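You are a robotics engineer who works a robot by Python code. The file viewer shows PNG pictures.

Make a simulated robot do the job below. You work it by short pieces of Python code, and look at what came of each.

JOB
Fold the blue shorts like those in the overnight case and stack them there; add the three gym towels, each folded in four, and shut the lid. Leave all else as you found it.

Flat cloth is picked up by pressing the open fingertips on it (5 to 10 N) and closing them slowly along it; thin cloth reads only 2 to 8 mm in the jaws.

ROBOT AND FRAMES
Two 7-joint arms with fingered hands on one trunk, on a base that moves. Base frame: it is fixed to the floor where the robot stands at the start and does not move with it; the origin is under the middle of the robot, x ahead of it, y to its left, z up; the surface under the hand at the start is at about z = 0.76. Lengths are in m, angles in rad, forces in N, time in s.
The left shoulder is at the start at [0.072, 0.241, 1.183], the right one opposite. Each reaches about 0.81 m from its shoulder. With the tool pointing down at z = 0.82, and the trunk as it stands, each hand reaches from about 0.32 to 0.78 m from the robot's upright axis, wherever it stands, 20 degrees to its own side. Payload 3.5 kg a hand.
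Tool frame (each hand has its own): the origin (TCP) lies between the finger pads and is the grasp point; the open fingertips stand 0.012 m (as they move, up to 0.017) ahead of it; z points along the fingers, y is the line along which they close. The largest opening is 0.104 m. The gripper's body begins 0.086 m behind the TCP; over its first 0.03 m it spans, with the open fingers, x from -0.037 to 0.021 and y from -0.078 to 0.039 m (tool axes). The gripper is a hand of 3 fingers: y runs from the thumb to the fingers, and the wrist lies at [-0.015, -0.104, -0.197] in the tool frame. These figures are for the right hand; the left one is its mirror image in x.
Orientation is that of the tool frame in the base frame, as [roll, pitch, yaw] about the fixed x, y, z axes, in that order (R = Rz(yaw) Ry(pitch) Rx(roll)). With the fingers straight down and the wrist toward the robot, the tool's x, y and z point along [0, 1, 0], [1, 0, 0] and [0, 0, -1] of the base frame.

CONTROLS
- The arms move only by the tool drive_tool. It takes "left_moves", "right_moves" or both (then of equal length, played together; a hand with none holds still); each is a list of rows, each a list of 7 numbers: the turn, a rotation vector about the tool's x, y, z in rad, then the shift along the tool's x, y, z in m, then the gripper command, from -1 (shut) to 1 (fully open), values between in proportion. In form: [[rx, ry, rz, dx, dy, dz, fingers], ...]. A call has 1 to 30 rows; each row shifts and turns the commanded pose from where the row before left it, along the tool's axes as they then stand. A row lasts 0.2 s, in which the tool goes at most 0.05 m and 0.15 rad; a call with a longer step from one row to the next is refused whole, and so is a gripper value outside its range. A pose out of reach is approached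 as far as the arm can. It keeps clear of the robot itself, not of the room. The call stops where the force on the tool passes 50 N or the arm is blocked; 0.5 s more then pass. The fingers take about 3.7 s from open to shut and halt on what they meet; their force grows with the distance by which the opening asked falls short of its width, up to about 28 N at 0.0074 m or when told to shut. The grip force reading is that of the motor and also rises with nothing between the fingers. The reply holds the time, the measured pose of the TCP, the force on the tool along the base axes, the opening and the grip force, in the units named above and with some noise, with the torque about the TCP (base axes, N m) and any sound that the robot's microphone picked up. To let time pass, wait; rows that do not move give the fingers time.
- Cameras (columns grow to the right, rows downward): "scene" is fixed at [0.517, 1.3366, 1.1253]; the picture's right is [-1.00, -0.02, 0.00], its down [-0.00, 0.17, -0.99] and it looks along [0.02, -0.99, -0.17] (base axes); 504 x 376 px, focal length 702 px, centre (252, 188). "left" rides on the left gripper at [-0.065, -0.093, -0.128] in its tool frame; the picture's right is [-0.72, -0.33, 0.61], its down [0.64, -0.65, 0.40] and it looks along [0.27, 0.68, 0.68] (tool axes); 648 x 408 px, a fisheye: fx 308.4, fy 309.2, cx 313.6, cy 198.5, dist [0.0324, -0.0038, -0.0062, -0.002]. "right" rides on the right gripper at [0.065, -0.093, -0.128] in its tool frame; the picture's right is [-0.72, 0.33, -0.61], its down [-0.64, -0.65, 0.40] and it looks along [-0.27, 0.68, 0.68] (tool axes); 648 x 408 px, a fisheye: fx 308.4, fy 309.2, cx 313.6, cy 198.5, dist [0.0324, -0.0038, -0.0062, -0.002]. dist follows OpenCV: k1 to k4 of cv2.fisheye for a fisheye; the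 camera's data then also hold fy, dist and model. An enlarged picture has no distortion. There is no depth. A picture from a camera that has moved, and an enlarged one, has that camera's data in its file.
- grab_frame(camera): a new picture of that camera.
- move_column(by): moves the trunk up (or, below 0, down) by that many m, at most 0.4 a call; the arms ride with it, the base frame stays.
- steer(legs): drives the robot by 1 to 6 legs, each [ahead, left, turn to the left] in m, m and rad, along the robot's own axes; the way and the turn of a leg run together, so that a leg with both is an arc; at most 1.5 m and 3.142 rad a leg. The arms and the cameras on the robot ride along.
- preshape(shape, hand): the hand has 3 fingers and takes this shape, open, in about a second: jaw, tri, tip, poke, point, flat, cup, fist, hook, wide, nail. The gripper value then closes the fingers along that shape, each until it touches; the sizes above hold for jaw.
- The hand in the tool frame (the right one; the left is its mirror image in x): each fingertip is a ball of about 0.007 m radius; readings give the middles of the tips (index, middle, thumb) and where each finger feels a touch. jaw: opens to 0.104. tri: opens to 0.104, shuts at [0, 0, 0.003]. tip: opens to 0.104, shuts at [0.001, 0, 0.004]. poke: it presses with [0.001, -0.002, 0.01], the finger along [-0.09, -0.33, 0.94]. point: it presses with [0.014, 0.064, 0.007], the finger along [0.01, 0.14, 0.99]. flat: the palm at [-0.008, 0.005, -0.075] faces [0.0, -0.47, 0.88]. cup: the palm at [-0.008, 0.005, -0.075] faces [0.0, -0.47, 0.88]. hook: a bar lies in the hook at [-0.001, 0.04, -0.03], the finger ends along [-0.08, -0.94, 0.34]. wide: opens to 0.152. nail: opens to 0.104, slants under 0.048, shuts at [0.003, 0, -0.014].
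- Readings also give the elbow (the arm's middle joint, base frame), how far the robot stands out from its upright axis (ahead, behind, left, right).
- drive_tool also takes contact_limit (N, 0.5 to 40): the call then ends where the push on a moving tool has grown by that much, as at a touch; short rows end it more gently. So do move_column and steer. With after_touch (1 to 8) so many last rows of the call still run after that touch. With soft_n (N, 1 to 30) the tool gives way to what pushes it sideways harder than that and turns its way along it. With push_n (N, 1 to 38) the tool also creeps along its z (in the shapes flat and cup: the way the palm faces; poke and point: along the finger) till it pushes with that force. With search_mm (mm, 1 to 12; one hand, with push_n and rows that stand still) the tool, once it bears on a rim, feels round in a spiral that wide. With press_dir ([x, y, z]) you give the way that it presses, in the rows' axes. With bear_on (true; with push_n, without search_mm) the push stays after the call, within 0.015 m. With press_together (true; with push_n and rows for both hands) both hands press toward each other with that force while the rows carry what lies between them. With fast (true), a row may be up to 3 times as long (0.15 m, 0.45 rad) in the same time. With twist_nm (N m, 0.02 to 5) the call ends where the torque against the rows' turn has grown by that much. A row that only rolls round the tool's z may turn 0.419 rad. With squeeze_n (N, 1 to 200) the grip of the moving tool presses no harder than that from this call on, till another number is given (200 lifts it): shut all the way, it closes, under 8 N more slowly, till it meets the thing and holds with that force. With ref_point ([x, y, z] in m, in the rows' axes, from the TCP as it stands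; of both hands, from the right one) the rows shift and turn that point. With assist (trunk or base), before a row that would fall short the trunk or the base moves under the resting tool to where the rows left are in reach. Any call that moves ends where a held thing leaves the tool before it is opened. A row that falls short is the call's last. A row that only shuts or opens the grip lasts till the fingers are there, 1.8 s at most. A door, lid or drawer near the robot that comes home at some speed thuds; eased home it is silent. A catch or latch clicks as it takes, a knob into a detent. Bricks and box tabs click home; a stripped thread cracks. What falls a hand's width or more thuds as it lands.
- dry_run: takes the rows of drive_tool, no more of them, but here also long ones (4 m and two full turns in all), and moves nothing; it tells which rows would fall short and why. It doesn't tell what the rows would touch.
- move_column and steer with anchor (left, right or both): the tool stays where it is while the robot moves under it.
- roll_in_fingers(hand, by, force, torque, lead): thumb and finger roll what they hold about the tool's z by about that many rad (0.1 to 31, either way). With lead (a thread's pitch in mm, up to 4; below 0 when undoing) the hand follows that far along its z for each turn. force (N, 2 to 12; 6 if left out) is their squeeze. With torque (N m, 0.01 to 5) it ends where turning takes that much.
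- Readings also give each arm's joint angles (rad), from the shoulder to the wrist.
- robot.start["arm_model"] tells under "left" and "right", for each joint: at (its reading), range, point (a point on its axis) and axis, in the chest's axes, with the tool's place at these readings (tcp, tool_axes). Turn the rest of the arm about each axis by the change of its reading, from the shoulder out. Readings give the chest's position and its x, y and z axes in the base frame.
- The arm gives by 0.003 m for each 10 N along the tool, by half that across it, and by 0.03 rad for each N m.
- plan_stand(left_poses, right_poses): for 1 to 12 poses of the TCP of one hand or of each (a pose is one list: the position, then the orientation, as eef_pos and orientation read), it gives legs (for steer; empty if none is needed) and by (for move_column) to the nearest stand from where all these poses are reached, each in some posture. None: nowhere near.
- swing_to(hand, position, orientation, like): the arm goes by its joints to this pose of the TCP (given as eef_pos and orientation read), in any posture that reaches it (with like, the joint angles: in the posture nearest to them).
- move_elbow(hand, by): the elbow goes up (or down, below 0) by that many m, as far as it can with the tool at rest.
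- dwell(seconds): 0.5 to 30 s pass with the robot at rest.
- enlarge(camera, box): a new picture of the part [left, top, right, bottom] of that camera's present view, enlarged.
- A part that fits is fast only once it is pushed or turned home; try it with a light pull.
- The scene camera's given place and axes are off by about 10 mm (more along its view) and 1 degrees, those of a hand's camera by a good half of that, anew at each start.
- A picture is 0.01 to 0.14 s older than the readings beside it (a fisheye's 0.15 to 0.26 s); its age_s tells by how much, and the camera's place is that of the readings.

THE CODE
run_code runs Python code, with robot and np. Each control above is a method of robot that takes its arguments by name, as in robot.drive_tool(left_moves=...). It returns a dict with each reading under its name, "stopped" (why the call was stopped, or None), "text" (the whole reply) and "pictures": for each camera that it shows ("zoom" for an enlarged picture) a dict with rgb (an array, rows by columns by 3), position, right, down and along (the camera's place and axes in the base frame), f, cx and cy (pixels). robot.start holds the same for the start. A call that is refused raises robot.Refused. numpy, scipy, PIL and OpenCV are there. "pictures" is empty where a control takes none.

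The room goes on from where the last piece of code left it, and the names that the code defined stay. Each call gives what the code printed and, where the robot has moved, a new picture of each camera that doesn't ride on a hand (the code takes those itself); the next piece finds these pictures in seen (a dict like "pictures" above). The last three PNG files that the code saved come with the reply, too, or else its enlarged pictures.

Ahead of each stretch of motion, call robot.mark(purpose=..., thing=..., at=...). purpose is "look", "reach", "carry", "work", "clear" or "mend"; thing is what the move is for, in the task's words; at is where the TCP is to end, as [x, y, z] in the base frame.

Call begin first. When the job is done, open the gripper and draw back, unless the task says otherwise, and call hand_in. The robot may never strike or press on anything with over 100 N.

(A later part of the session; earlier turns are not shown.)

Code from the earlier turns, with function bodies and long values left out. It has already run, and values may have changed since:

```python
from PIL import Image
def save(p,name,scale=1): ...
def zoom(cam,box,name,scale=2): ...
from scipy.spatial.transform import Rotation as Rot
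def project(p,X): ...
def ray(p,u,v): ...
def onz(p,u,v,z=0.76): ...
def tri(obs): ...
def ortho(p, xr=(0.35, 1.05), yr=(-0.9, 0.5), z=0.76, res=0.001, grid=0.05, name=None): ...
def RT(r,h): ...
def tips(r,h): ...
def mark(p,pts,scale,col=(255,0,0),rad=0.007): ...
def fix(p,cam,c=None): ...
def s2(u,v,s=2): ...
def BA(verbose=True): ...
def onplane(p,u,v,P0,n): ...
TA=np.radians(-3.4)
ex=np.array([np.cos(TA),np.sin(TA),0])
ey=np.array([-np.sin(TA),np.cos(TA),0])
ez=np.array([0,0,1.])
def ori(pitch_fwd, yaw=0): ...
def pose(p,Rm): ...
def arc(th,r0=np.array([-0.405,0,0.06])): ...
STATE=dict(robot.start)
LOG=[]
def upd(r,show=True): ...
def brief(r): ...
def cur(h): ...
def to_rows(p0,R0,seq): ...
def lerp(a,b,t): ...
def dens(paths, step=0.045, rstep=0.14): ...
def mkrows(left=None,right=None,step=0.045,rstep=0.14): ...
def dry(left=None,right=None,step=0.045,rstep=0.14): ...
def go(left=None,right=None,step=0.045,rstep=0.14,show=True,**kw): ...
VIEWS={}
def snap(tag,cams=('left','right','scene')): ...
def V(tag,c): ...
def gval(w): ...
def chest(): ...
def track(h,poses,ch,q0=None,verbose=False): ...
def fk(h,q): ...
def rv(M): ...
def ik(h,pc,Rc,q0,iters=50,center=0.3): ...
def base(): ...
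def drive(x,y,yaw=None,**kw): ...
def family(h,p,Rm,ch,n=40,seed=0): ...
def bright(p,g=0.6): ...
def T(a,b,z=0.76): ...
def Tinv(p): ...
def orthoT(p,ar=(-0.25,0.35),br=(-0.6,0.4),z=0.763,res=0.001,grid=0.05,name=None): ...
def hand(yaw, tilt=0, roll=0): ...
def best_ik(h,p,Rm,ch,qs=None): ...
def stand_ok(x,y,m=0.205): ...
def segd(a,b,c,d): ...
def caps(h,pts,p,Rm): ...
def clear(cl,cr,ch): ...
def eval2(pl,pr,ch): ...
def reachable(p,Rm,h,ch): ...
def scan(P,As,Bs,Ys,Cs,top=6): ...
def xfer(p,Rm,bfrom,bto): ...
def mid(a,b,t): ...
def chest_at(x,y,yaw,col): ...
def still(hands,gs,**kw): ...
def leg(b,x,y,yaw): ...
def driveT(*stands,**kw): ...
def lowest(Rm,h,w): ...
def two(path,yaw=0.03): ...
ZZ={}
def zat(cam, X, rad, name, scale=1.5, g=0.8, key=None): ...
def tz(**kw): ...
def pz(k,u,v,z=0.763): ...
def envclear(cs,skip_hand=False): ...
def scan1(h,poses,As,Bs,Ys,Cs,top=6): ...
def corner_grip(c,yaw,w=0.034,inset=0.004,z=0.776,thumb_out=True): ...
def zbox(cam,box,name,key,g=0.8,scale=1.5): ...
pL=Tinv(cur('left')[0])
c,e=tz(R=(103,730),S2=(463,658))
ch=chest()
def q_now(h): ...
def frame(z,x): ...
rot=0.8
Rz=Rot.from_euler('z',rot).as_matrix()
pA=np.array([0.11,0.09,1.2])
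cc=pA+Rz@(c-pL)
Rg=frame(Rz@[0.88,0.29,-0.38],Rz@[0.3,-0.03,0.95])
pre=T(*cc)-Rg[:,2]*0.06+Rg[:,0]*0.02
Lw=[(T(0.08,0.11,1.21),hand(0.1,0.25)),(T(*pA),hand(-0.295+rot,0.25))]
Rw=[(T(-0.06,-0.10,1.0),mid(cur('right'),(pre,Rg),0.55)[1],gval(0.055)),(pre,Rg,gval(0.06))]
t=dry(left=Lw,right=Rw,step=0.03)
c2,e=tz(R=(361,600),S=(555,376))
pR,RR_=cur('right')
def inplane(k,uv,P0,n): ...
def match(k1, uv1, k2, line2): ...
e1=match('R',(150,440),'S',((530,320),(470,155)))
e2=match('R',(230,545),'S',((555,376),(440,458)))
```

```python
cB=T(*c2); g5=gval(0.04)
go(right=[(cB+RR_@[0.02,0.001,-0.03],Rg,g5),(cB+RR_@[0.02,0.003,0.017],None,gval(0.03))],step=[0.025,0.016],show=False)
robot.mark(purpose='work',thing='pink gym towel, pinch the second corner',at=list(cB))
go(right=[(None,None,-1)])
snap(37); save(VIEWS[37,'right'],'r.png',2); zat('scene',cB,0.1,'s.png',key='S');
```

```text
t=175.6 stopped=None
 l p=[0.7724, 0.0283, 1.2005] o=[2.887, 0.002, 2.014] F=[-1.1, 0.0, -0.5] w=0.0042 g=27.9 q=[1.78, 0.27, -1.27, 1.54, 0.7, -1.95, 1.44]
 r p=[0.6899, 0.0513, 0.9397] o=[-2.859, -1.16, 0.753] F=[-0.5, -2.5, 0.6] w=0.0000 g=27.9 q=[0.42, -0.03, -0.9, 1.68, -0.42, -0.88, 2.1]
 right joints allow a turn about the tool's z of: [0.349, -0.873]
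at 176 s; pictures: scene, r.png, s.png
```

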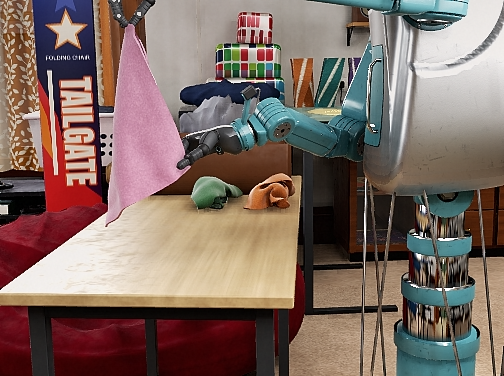

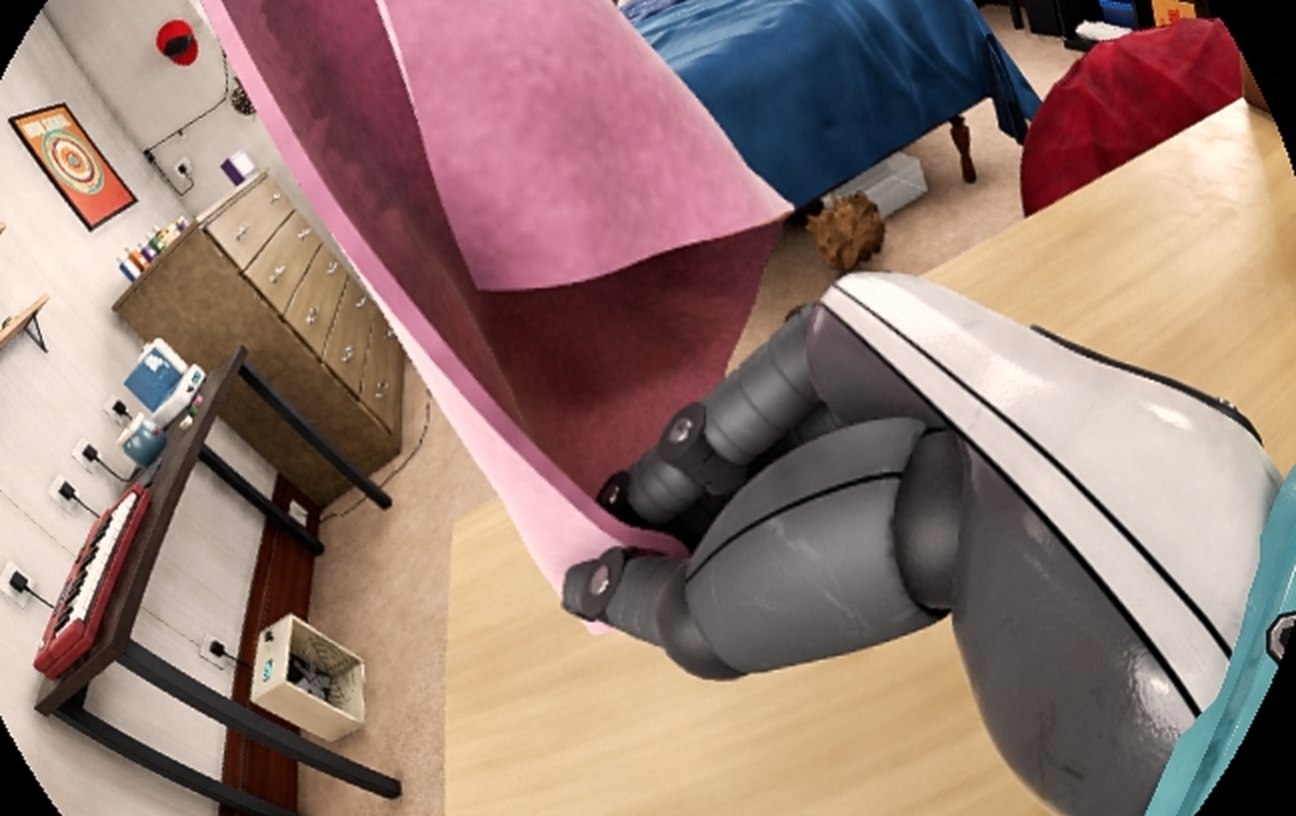

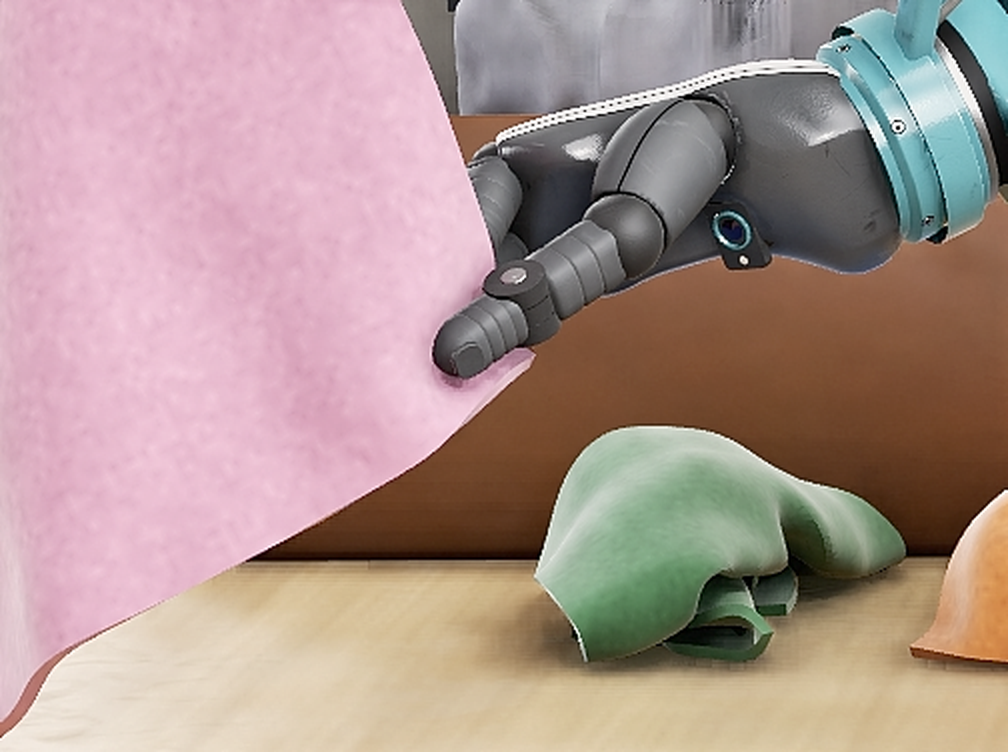

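```python
def spread_path(pl1,Rl1,pr1,Rr1,n=5,shrink=0.006):
    (pl0,Rl0),(pr0,Rr0)=cur('left'),cur('right'); c0=(pl0+pr0)/2; c1=(pl1+pr1)/2; d0=pl0-pr0; d1=pl1-pr1
    l0,l1=np.linalg.norm(d0),np.linalg.norm(d1); ax=np.cross(d0,d1); ang=np.arctan2(np.linalg.norm(ax),d0@d1); ax/=np.linalg.norm(ax); Lw=[];Rw=[]
    for t in np.linspace(0,1,n+1)[1:]:
        d=Rot.from_rotvec(ax*ang*t).apply(d0/l0)*(l0+(l1-l0)*t-shrink*np.sin(np.pi*t)); cc=c0+(c1-c0)*t
        Lw.append((cc+d/2,mid((pl0,Rl0),(pl1,Rl1),t)[1])); Rw.append((cc-d/2,mid((pr0,Rr0),(pr1,Rr1),t)[1]))
    return dict(left=Lw,right=Rw)
def pair(a_,b_,z_,ang,L):
    d=np.array([-np.sin(ang),np.cos(ang)])*L/2   # ang 0: left hand on the left
    return T(a_+d[0],b_+d[1],z_),T(a_-d[0],b_-d[1],z_)
pl1,pr1=pair(0.1,0.0,1.08,-0.25,0.268)
P=spread_path(pl1,hand(0.75,0.1),pr1,hand(-0.25,0.15))
t=dry(**P,step=0.035)
if t.startswith('every'):
    robot.mark(purpose='work',thing='pink gym towel, spread it',at=list(pr1))
    go(**P,step=0.035)
    snap(38); save(VIEWS[38,'right'],'r.png',2); save(VIEWS[38,'left'],'l.png',2); zat('scene',T(0.1,0,0.95),0.2,'s.png',key='S')
```

```text
10 rows: every row is in reach
left fingertips at the last pose, as now bent (base frame): [[0.807, 0.069, 1.078], [0.798, 0.083, 1.077], [0.791, 0.066, 1.078]]
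right fingertips at the last pose, as now bent (base frame): [[0.719, -0.184, 1.076], [0.712, -0.199, 1.075], [0.707, -0.185, 1.075]]
t=178.9 stopped=None
 l p=[0.7965, 0.0652, 1.0801] o=[3.044, 0.0, 2.262] F=[-1.7, -4.2, 0.4] w=0.0040 g=27.7 q=[1.64, 0.3, -1.41, 1.38, 0.76, -1.84, 1.66]
 r p=[0.7156, -0.1883, 1.0806] o=[2.99, 0.002, 1.256] F=[3.0, 4.0, -0.4] w=0.0000 g=27.8 q=[1.17, 0.29, -0.86, 1.88, 0.3, -1.98, 1.08]
 left joints allow a turn about the tool's z of: [2.443, -0.873] | right joints allow a turn about the tool's z of: [2.094, -2.967]
at 180 s; pictures: scene, r.png, l.png, s.png
```

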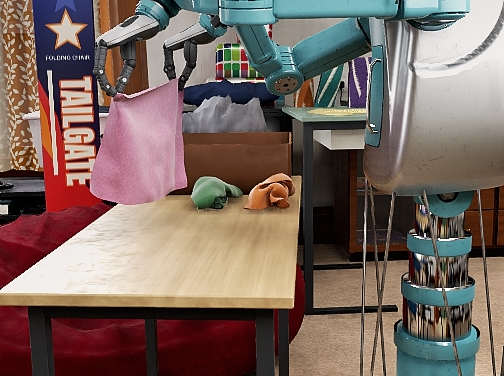

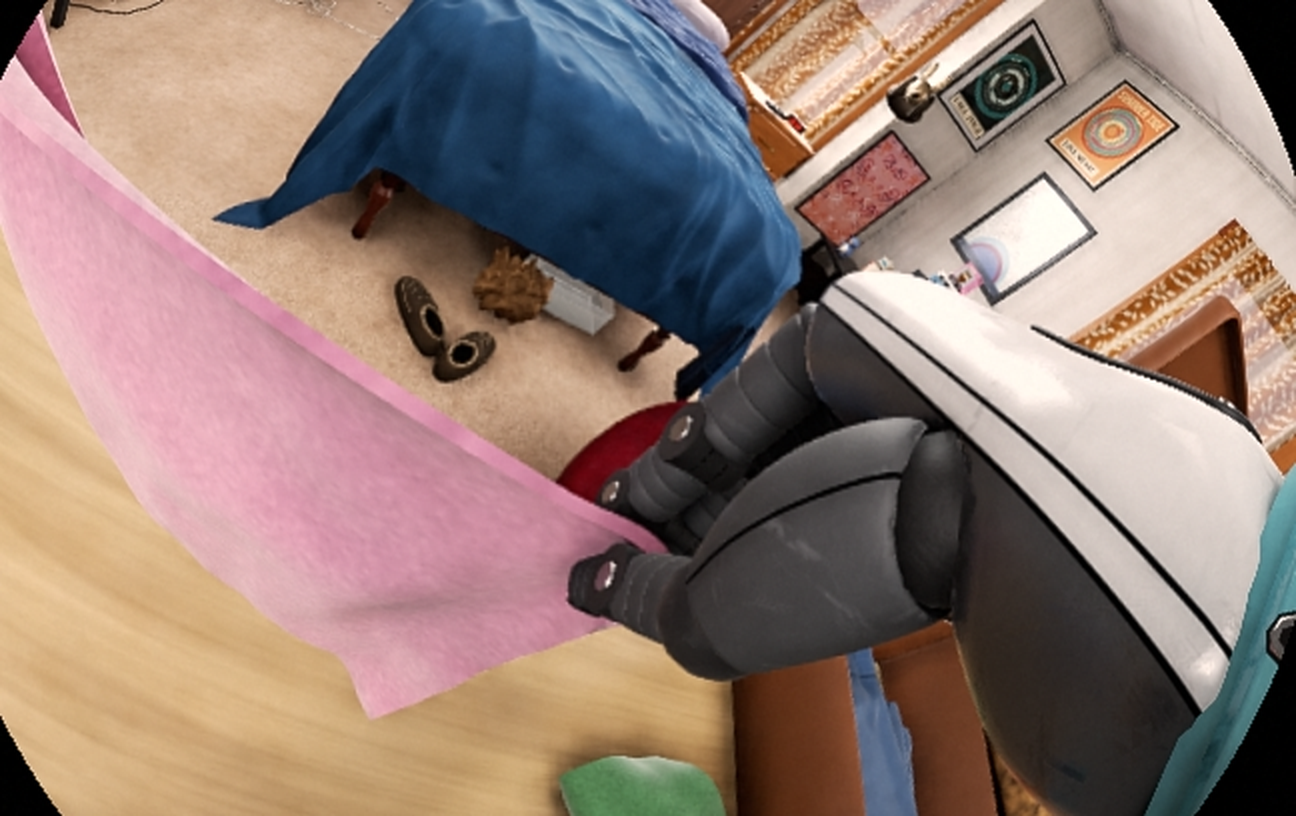

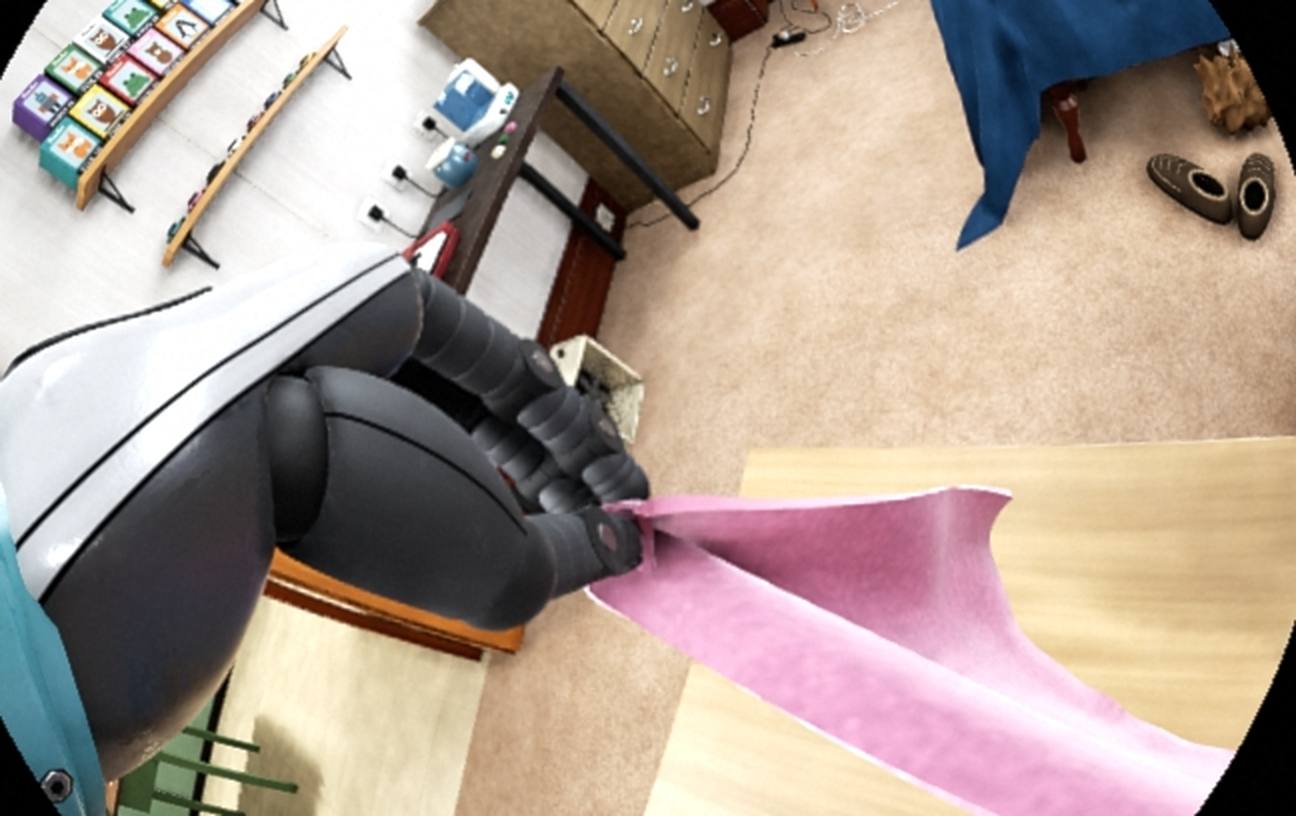

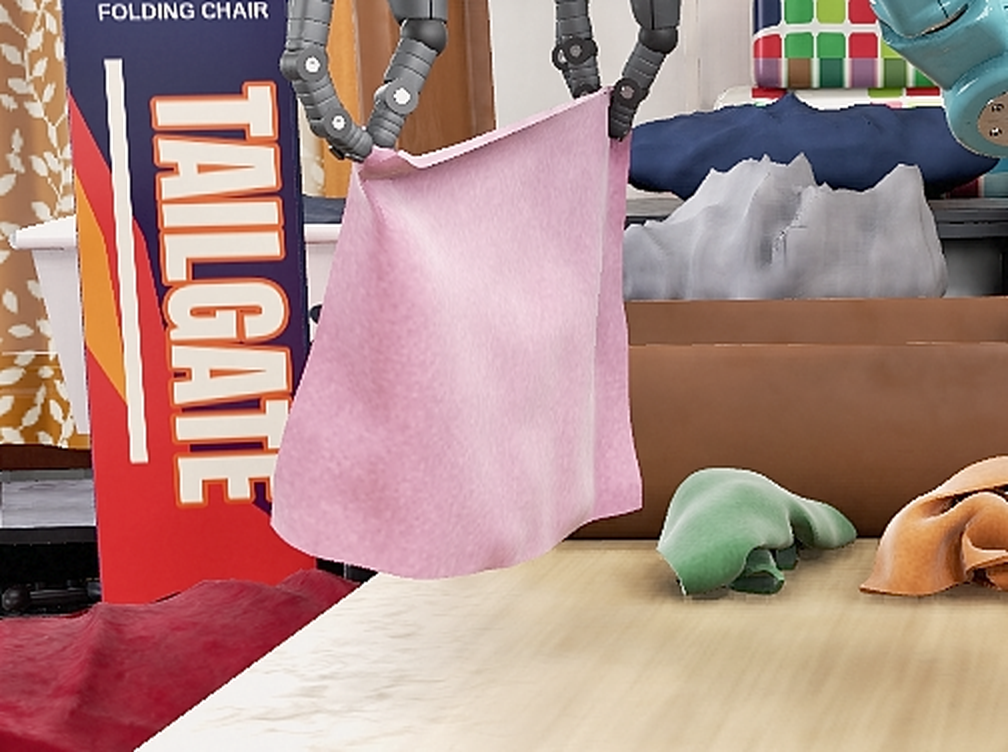

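```python
Lw=[];Rw=[]
for a_,b_,z_,yl,tl in((0.15,0.04,1.04,0.8,0.15),(0.12,0.03,0.98,0.85,0.15),(0.05,0.015,0.91,0.95,0.15),(-0.03,0.0,0.84,1.05,0.2),(-0.085,-0.01,0.787,1.1,0.3)):
    pl1,pr1=pair(a_,b_,z_,-0.25,0.264); Lw.append((pl1,hand(yl,0.05))); Rw.append((pr1,hand(-0.25,tl)))
t=dry(left=Lw,right=Rw,step=0.025)
if t.startswith('every'):
    go(left=Lw,right=Rw,step=0.025)
    snap(39); save(VIEWS[39,'right'],'r.png',2); save(VIEWS[39,'left'],'l.png',2); zat('scene',T(0.03,0,0.8),0.15,'s.png',key='S')
```

```text
21 rows: every row is in reach
left fingertips at the last pose, as now bent (base frame): [[0.62, 0.073, 0.785], [0.606, 0.083, 0.784], [0.606, 0.066, 0.786]]
right fingertips at the last pose, as now bent (base frame): [[0.535, -0.18, 0.782], [0.528, -0.196, 0.782], [0.524, -0.182, 0.78]]
t=187.7 stopped=None
 l p=[0.6107, 0.0683, 0.7874] o=[3.091, 0.0, 2.613] F=[-0.6, -1.6, 0.8] w=0.0037 g=28.0 q=[1.03, 0.31, -1.64, 1.62, 0.51, -1.92, 2.47]
 r p=[0.5304, -0.1847, 0.7857] o=[2.843, 0.0, 1.265] F=[1.6, 1.2, 1.0] w=0.0000 g=27.9 q=[0.45, 0.52, -1.43, 2.02, -0.53, -1.65, 1.65]
 left joints allow a turn about the tool's z of: [2.269, -0.698] | right joints allow a turn about the tool's z of: [1.222, -2.094]
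at 188 s; pictures: scene, r.png, l.png, s.png
```

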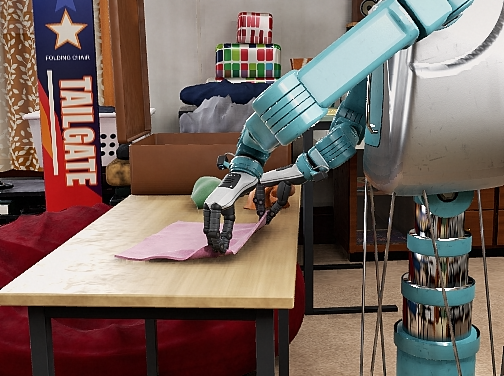

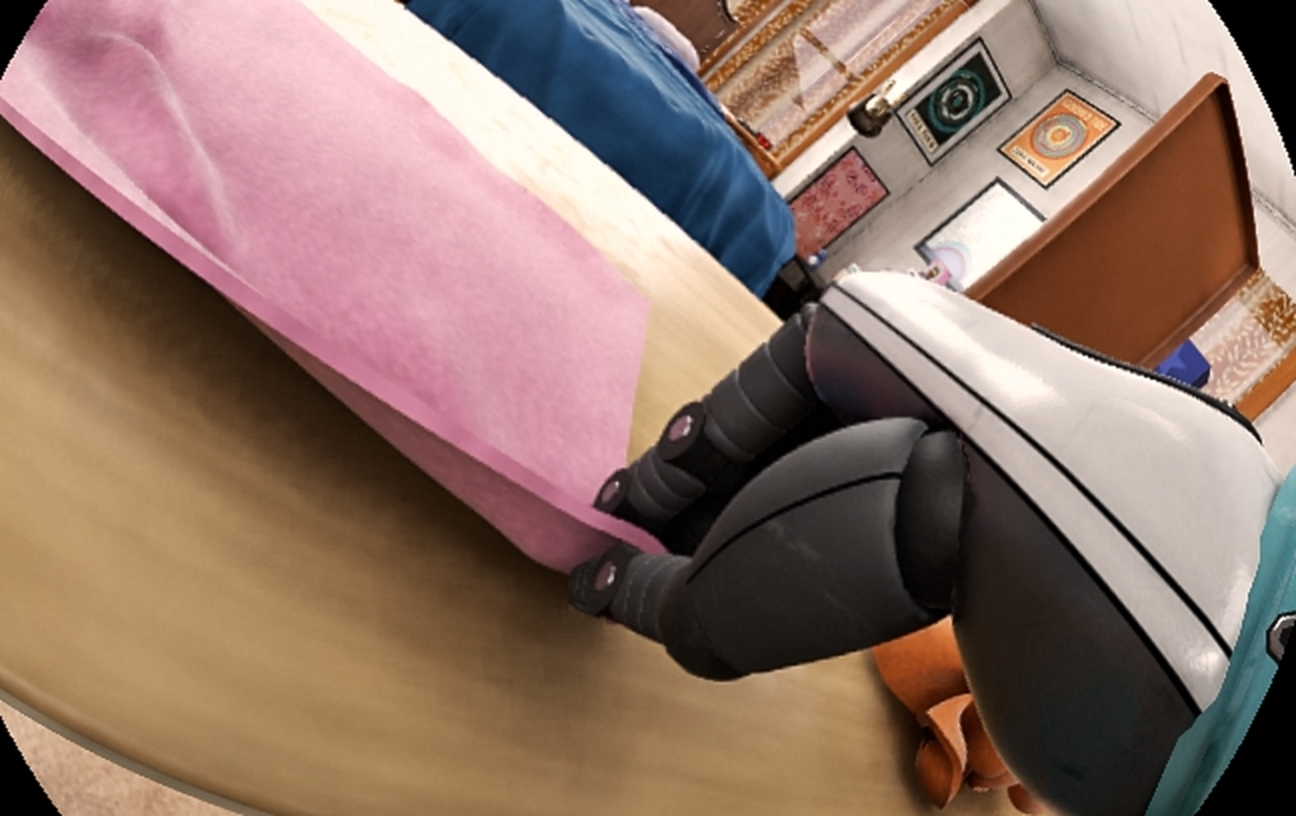

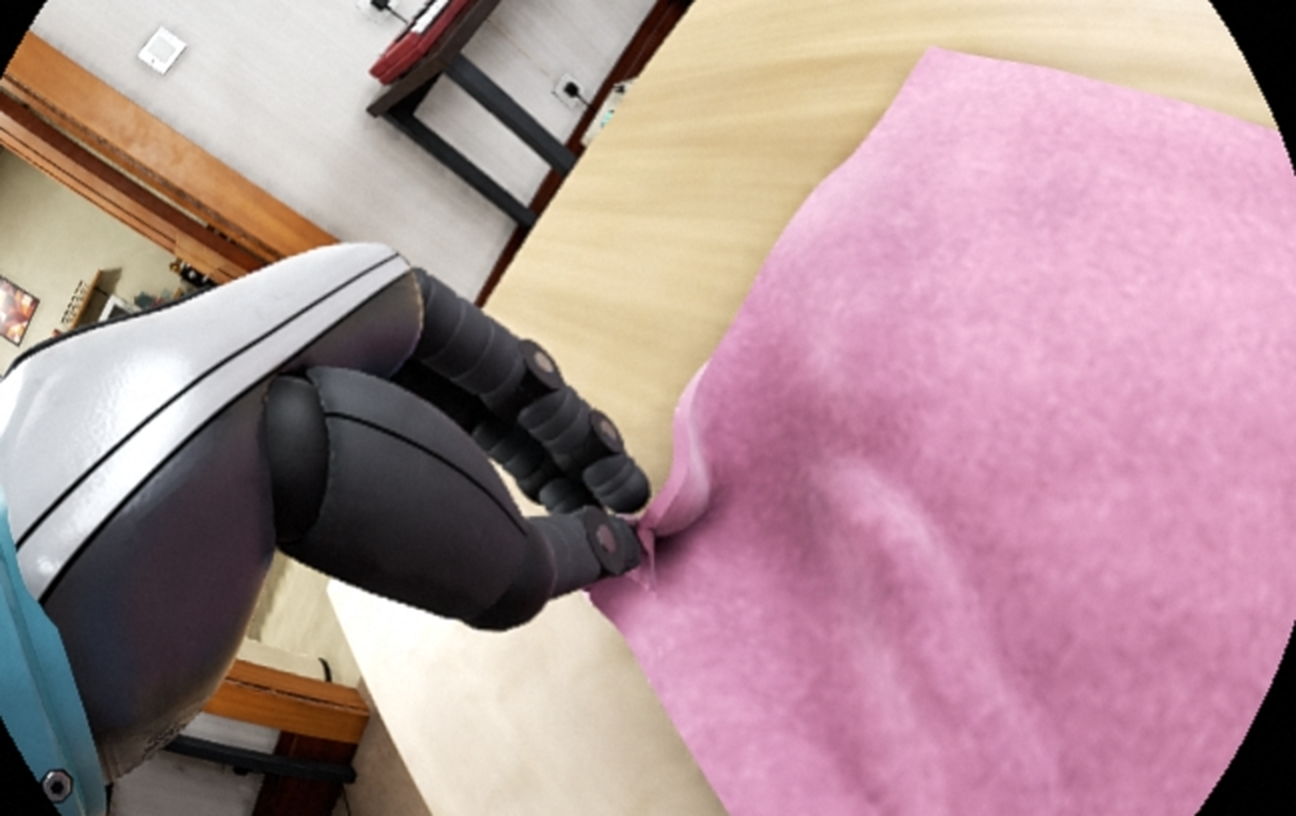

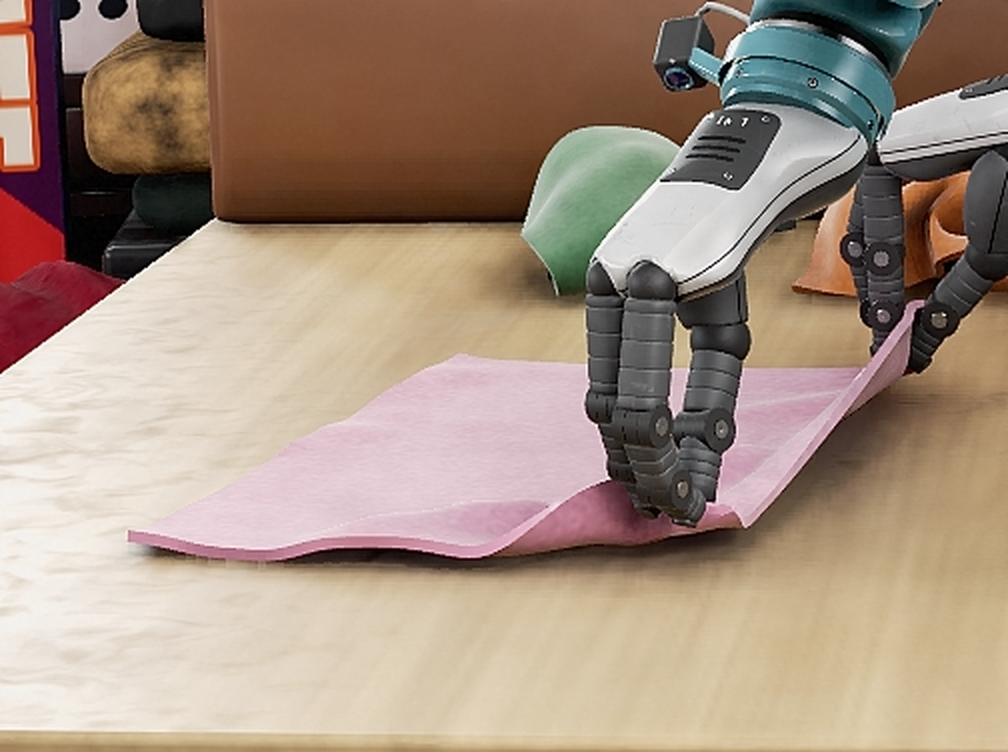

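```python
robot.mark(purpose='clear',thing='pink gym towel',at=list(T(0,-0.12,0.9)))
pl,pr=cur('left')[0],cur('right')[0]
Lw=[(None,None,gval(0.012)),(pl+0.004*ey,None,gval(0.025)),(pl+0.022*ey-0.012*ex+0.004*ez,None,gval(0.035)),(pl+0.04*ey-0.025*ex+0.03*ez,hand(0.9),gval(0.04)),(T(-0.03,0.13,0.92),hand(-0.2),gval(0.045))]
Rw=[(None,None,gval(0.012)),(pr-0.006*ex,None,gval(0.025)),(pr-0.025*ex+0.004*ez,None,gval(0.035)),(pr-0.035*ex+0.035*ez,hand(-0.25,0.2),gval(0.04)),(T(-0.09,-0.15,0.92),hand(-0.2),gval(0.045))]
go(left=Lw,right=Rw,step=[0.01,0.01,0.012,0.02,0.04])
snap(40)
def maps(tag,ar=(-0.2,0.25),br=(-0.28,0.28),z=0.764,res=0.0008,name='a.png'):
    Image.fromarray(np.hstack([orthoT(V(tag,c),ar=ar,br=br,z=z,res=res) for c in('left','right')])).save(name)
maps(40); zat('scene',T(0.0,0,0.78),0.14,'s.png',key='S');
```

```text
t=191.6 stopped=None
 l p=[0.6358, 0.078, 0.9199] o=[-3.14, 0.002, 1.309] F=[-0.5, -0.2, -0.2] w=0.0431 g=0.0 q=[1.48, 0.84, -1.78, 2.17, 0.61, -1.16, 1.38]
 r p=[0.5585, -0.1995, 0.92] o=[3.142, -0.003, 1.314] F=[0.5, -0.7, 0.4] w=0.0433 g=0.1 q=[0.68, 0.55, -1.03, 2.34, 0.17, -1.93, 1.3]
 left joints allow a turn about the tool's z of: [0.698, -1.92] | right joints allow a turn about the tool's z of: [0.175, -4.712]
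at 192 s; pictures: scene, a.png, s.png
```

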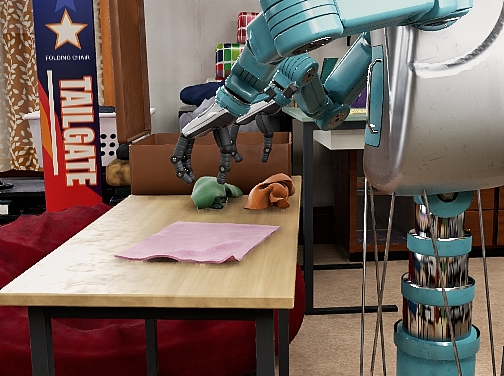

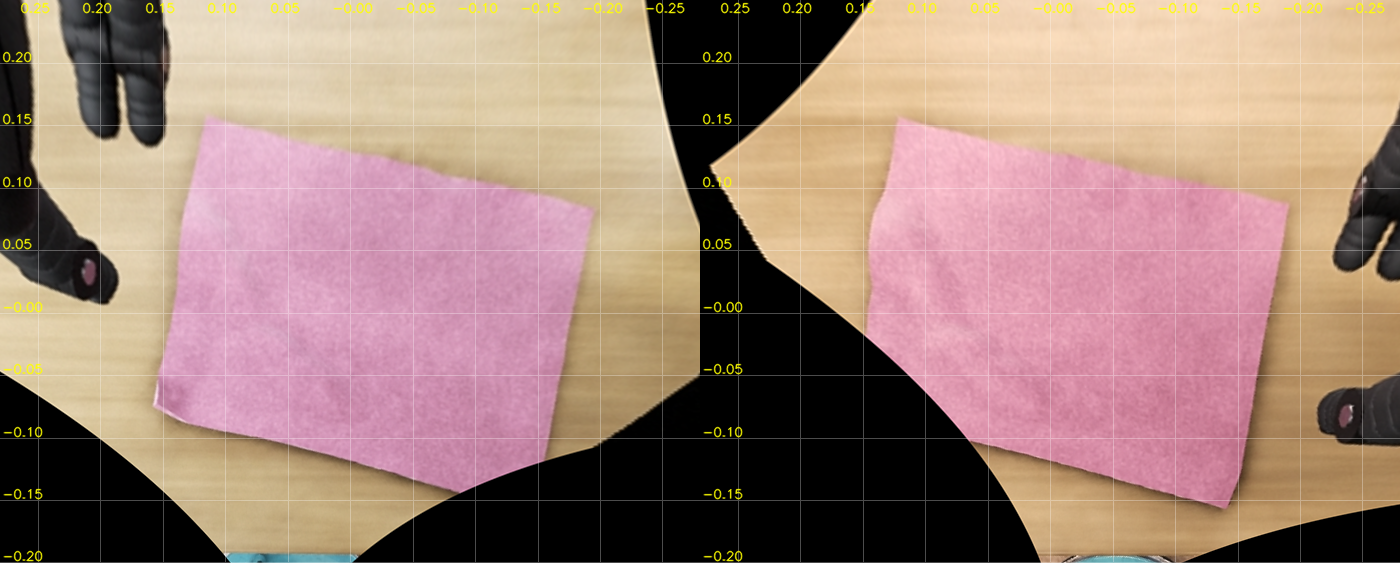

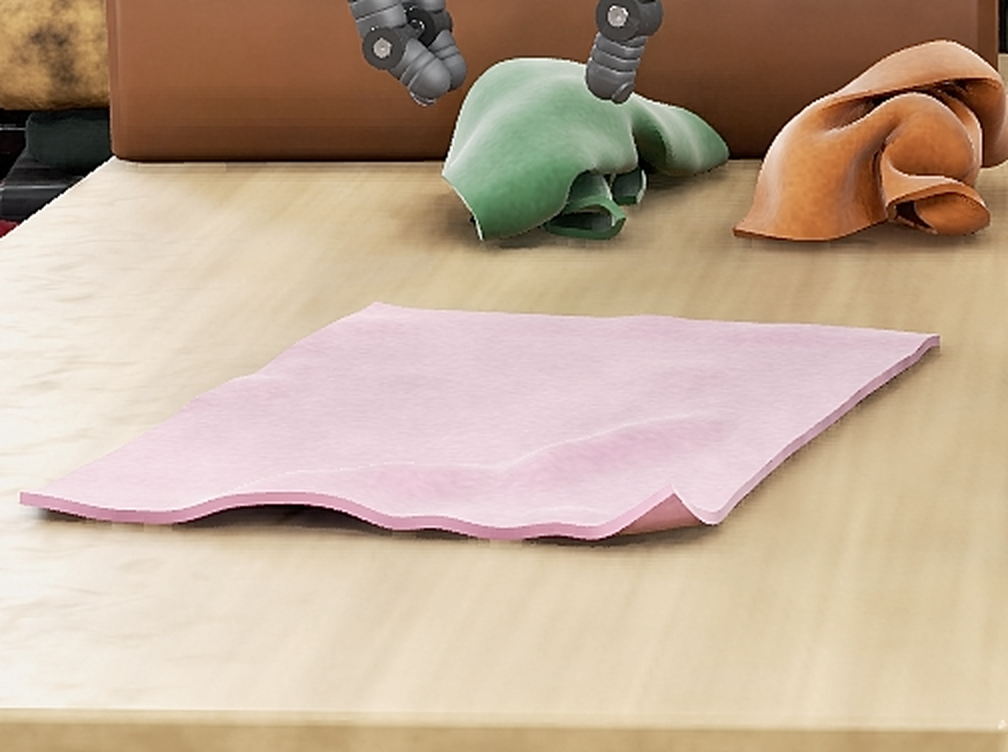

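```python
def pinch_line(cen,ang,half,w=0.04,push=8,z=0.7785):
    GL,GR=pair(cen[0],cen[1],z,ang,2*half); Rg=hand(ang); g=gval(w)
    go(left=[(GL+0.045*ez,Rg,g),(GL+0.018*ez,),(GL,)],right=[(GR+0.045*ez,Rg,g),(GR+0.018*ez,),(GR,)],step=[0.04,0.027,0.01],show=False)
    for l in LOG[-1].split('\n'):
        if 'leant' in l: print(l)
    n=int(np.ceil(w/0.005))
    still(['left','right'],[g]*4,push_n=push)
    return still(['left','right'],list(np.linspace(g,-1,n+1)[1:])+[-1],push_n=push)
robot.mark(purpose='work',thing='pink gym towel, first fold',at=list(T(-0.0275,-0.135,0.775)))
pinch_line((0.0,-0.013),-0.222,0.125)
Lw=[];Rw=[]
for a_,b_,z_,an,tl in((0.0,-0.013,0.80,-0.222,0),(0.02,-0.01,0.88,-0.2,0.1),(0.1,0.0,0.92,-0.05,0.4)):
    pl1,pr1=pair(a_,b_,z_,an,0.25); Lw.append((pl1,hand(an,tl))); Rw.append((pr1,hand(an,tl)))
go(left=Lw,right=Rw,step=[0.013,0.03,0.03])
snap(41); save(VIEWS[41,'right'],'r.png',2); zat('scene',T(0.1,0.1,0.86),0.12,'s.png',key='S');
```

```text
t=194.6 stopped=None
 l p=[0.6906, 0.0528, 0.7743] o=[3.14, -0.005, 1.29] F=[0.1, 1.2, 6.0] w=0.0409 g=0.0 q=[1.22, 0.58, -1.83, 1.6, 0.4, -0.85, 1.39]
 r p=[0.6221, -0.1877, 0.7742] o=[3.133, 0.0, 1.288] F=[-0.1, -1.1, 7.3] w=0.0405 g=0.1 q=[0.6, 0.44, -1.14, 1.76, -0.0, -1.43, 1.36]
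 left joints allow a turn about the tool's z of: [0.698, -2.094] | right joints allow a turn about the tool's z of: [1.396, -1.396]
t=198.9 stopped=None
 l p=[0.6908, 0.0514, 0.7731] o=[3.138, -0.002, 1.288] F=[-0.2, 0.5, 8.2] w=0.0081 g=28.2 q=[1.21, 0.57, -1.83, 1.6, 0.39, -0.84, 1.39]
 r p=[0.6224, -0.1875, 0.7725] o=[3.136, -0.002, 1.286] F=[0.4, -1.0, 6.7] w=0.0066 g=28.1 q=[0.6, 0.44, -1.13, 1.76, -0.0, -1.42, 1.36]
 left joints allow a turn about the tool's z of: [0.698, -2.094] | right joints allow a turn about the tool's z of: [1.571, -1.396]
t=201.4 stopped=None
 l p=[0.7705, 0.0649, 0.9152] o=[2.749, -0.003, 1.466] F=[-2.6, -0.7, -0.7] w=0.0044 g=28.2 q=[1.31, 0.68, -1.68, 1.8, 0.1, -1.08, 1.59]
 r p=[0.7434, -0.1847, 0.9167] o=[2.749, -0.002, 1.463] F=[0.3, 0.8, 0.4] w=0.0018 g=28.1 q=[0.84, 0.46, -1.11, 1.8, -0.09, -1.3, 1.21]
 left joints allow a turn about the tool's z of: [6.109, -2.443] | right joints allow a turn about the tool's z of: [2.618, -4.014]
at 202 s; pictures: scene, r.png, s.png
```

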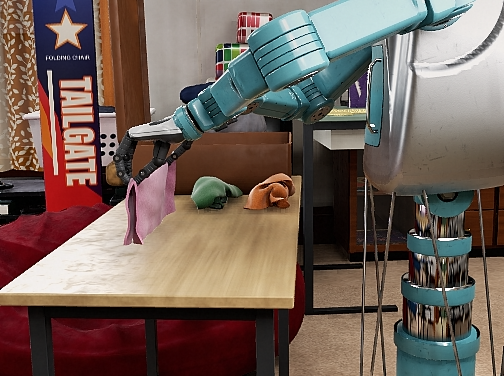

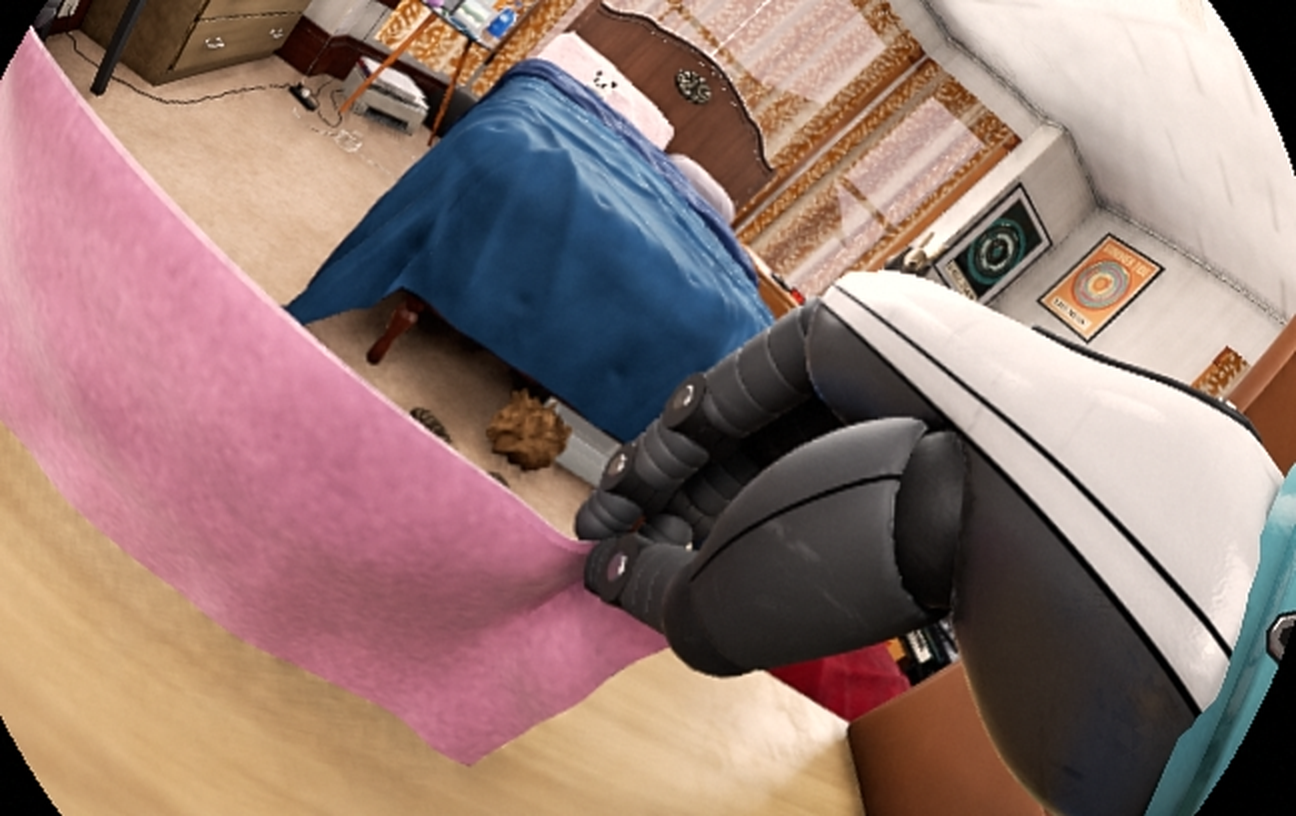

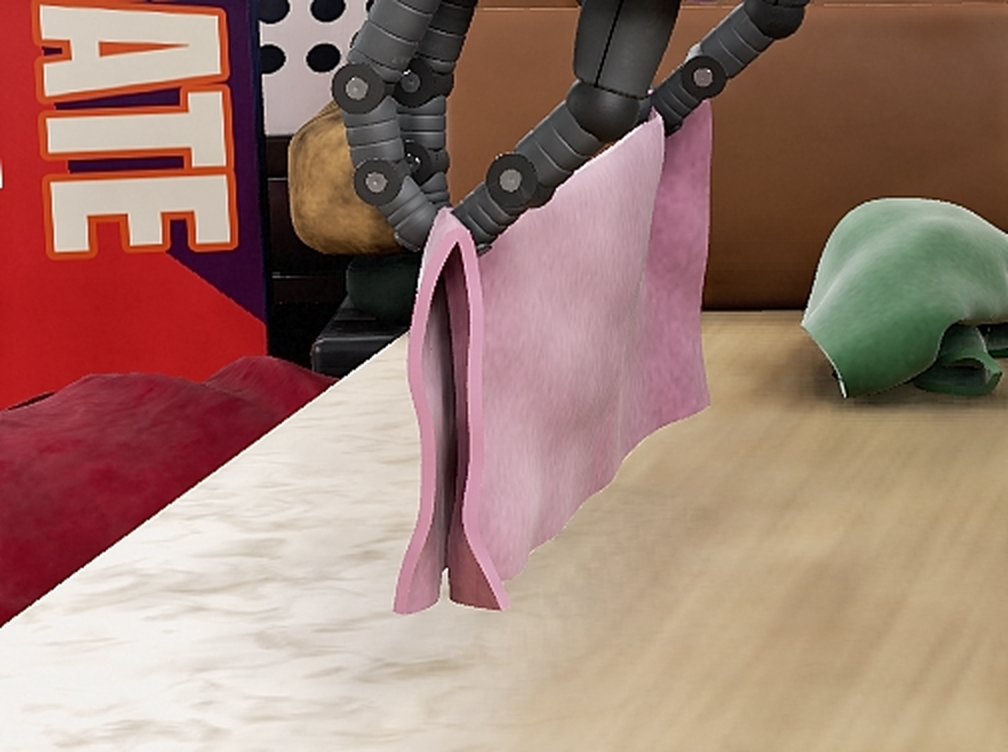

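```python
Lw=[];Rw=[]
for a_,b_,z_,an,tl in((0.1,0,0.888,-0.03,0.5),(0.055,0,0.862,0,0.55),(0.0,0.0,0.82,0,0.6),(-0.045,0.0,0.783,0,0.6)):
    pl1,pr1=pair(a_,b_,z_,an,0.249); Lw.append((pl1,hand(an,tl))); Rw.append((pr1,hand(an,tl)))
t=dry(left=Lw,right=Rw,step=0.018)
if t.startswith('every'):
    go(left=Lw,right=Rw,step=0.018)
    snap(42); save(VIEWS[42,'right'],'r.png',2); zat('scene',T(0.0,0.1,0.8),0.1,'s.png',key='S');
```

```text
14 rows: every row is in reach
left fingertips at the last pose, as now bent (base frame): [[0.629, 0.065, 0.785], [0.629, 0.084, 0.785], [0.616, 0.073, 0.779]]
right fingertips at the last pose, as now bent (base frame): [[0.612, -0.17, 0.783], [0.613, -0.187, 0.783], [0.603, -0.177, 0.78]]
t=206.8 stopped=None
 l p=[0.6198, 0.0728, 0.7831] o=[2.536, -0.003, 1.508] F=[-2.3, -0.6, 0.2] w=0.0044 g=28.1 q=[0.83, 0.64, -1.88, 1.83, -0.7, -1.43, 2.01]
 r p=[0.6044, -0.176, 0.7822] o=[2.541, 0.0, 1.51] F=[1.5, 0.8, 1.7] w=0.0018 g=27.8 q=[0.4, 0.53, -1.33, 1.78, -0.89, -1.21, 1.68]
 left joints allow a turn about the tool's z of: [1.92, -2.443] | right joints allow a turn about the tool's z of: [1.571, -2.094]
at 207 s; pictures: scene, r.png, s.png
```

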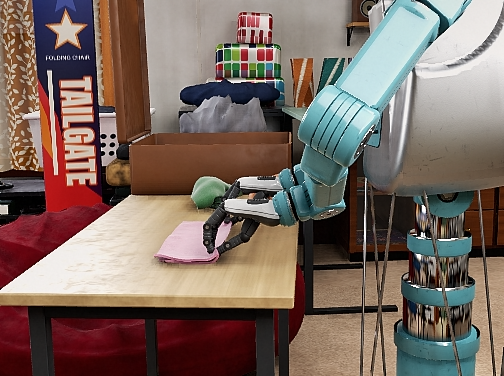

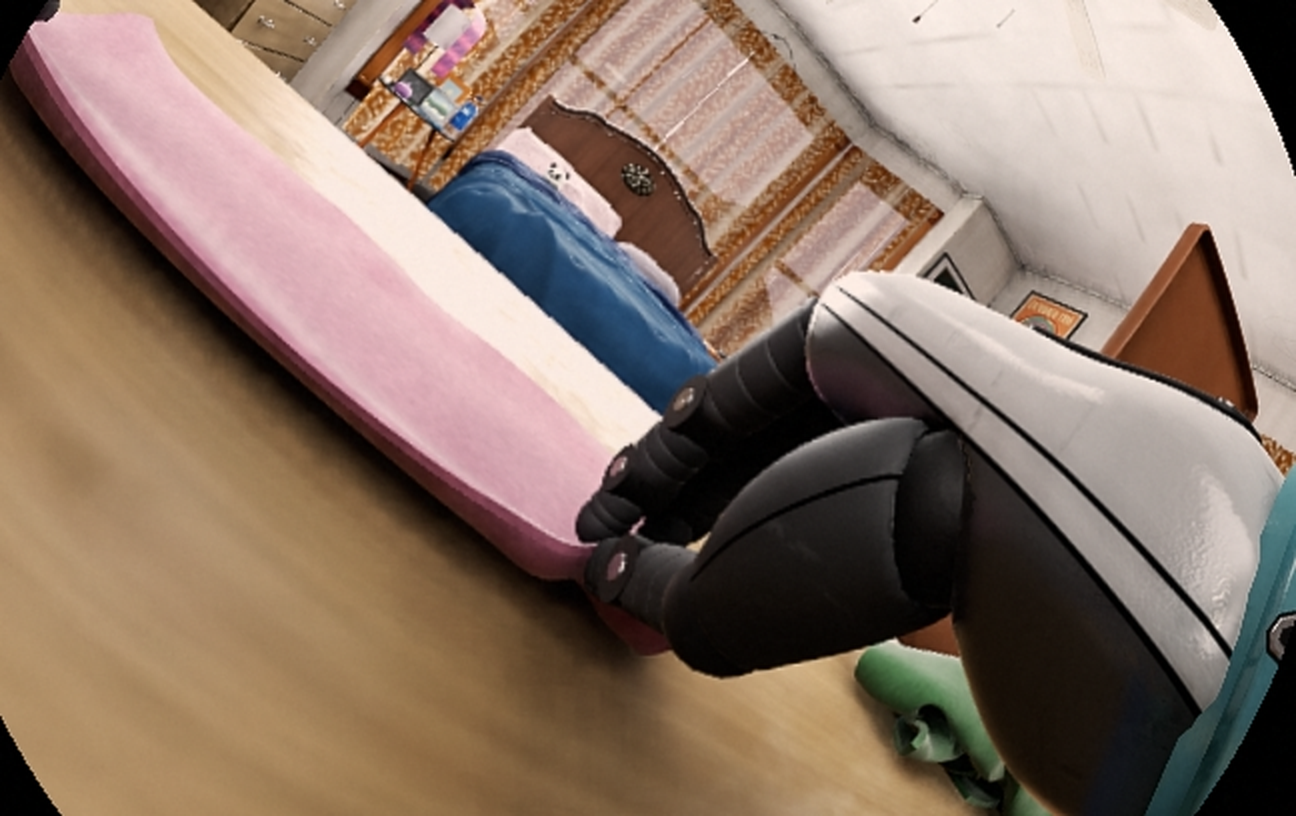

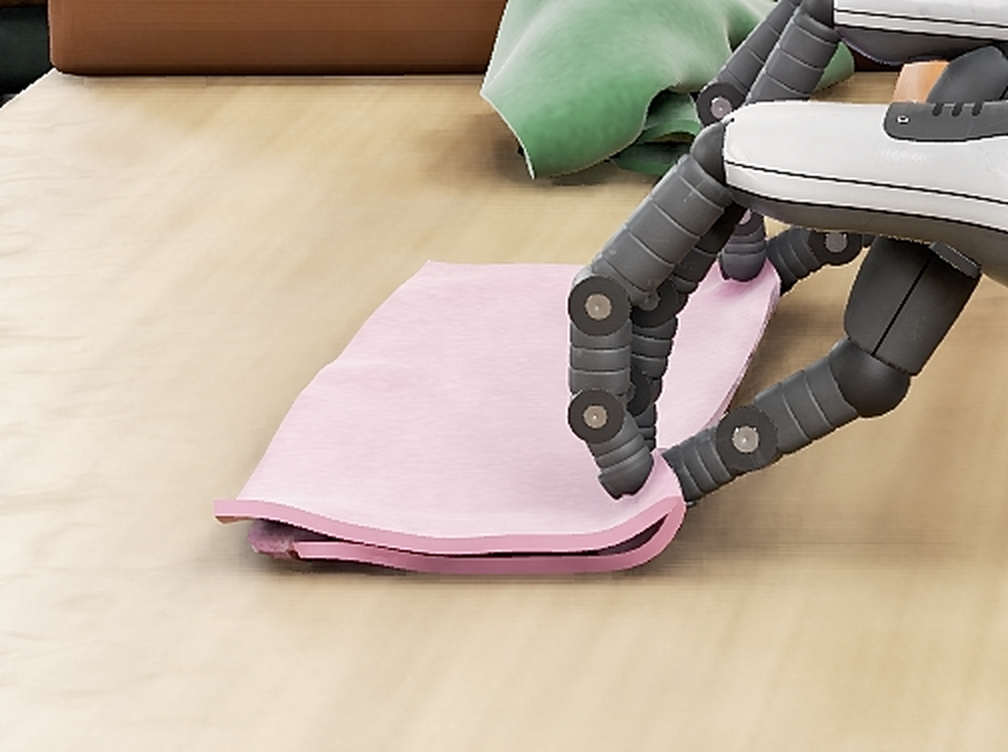

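```python
def release_up(hands,back=0.008):
    W={}
    for h in hands:
        p,Rm=cur(h); W[h]=[(p+0.002*ez,None,gval(0.012)),(p+0.005*ez-0.004*ex,None,gval(0.022)),(p+0.03*ez-back*ex,None,gval(0.03))]
    return W
robot.mark(purpose='reach',thing='pink gym towel, cross fold line',at=list(T(0.012,0,0.778)))
W=release_up(['left','right'])
W['left']+=[(T(-0.03,0.2,0.93),hand(-0.2,0.05),gval(0.04))]; W['right']+=[(T(-0.02,-0.10,0.90),hand(0.7,0.1),gval(0.05))]
go(**W,step=[0.01,0.01,0.02,0.04])
snap(43); maps(43,z=0.768); zat('scene',T(0.0,0.1,0.79),0.08,'s.png',key='S');
```

```text
t=209.5 stopped=None
 l p=[0.6396, 0.1478, 0.9295] o=[3.095, 0.002, 1.312] F=[-0.5, -0.3, 0.0] w=0.0392 g=0.0 q=[1.48, 1.1, -1.77, 2.24, 0.59, -1.02, 1.25]
 r p=[0.6314, -0.1533, 0.8994] o=[3.044, 0.005, 2.213] F=[0.4, -0.6, 0.3] w=0.0491 g=0.0 q=[1.08, 0.75, -1.38, 2.02, 0.64, -0.94, 0.68]
 left joints allow a turn about the tool's z of: [0.698, -1.92] | right joints allow a turn about the tool's z of: [1.396, -3.491]
at 209 s; pictures: scene, a.png, s.png
```

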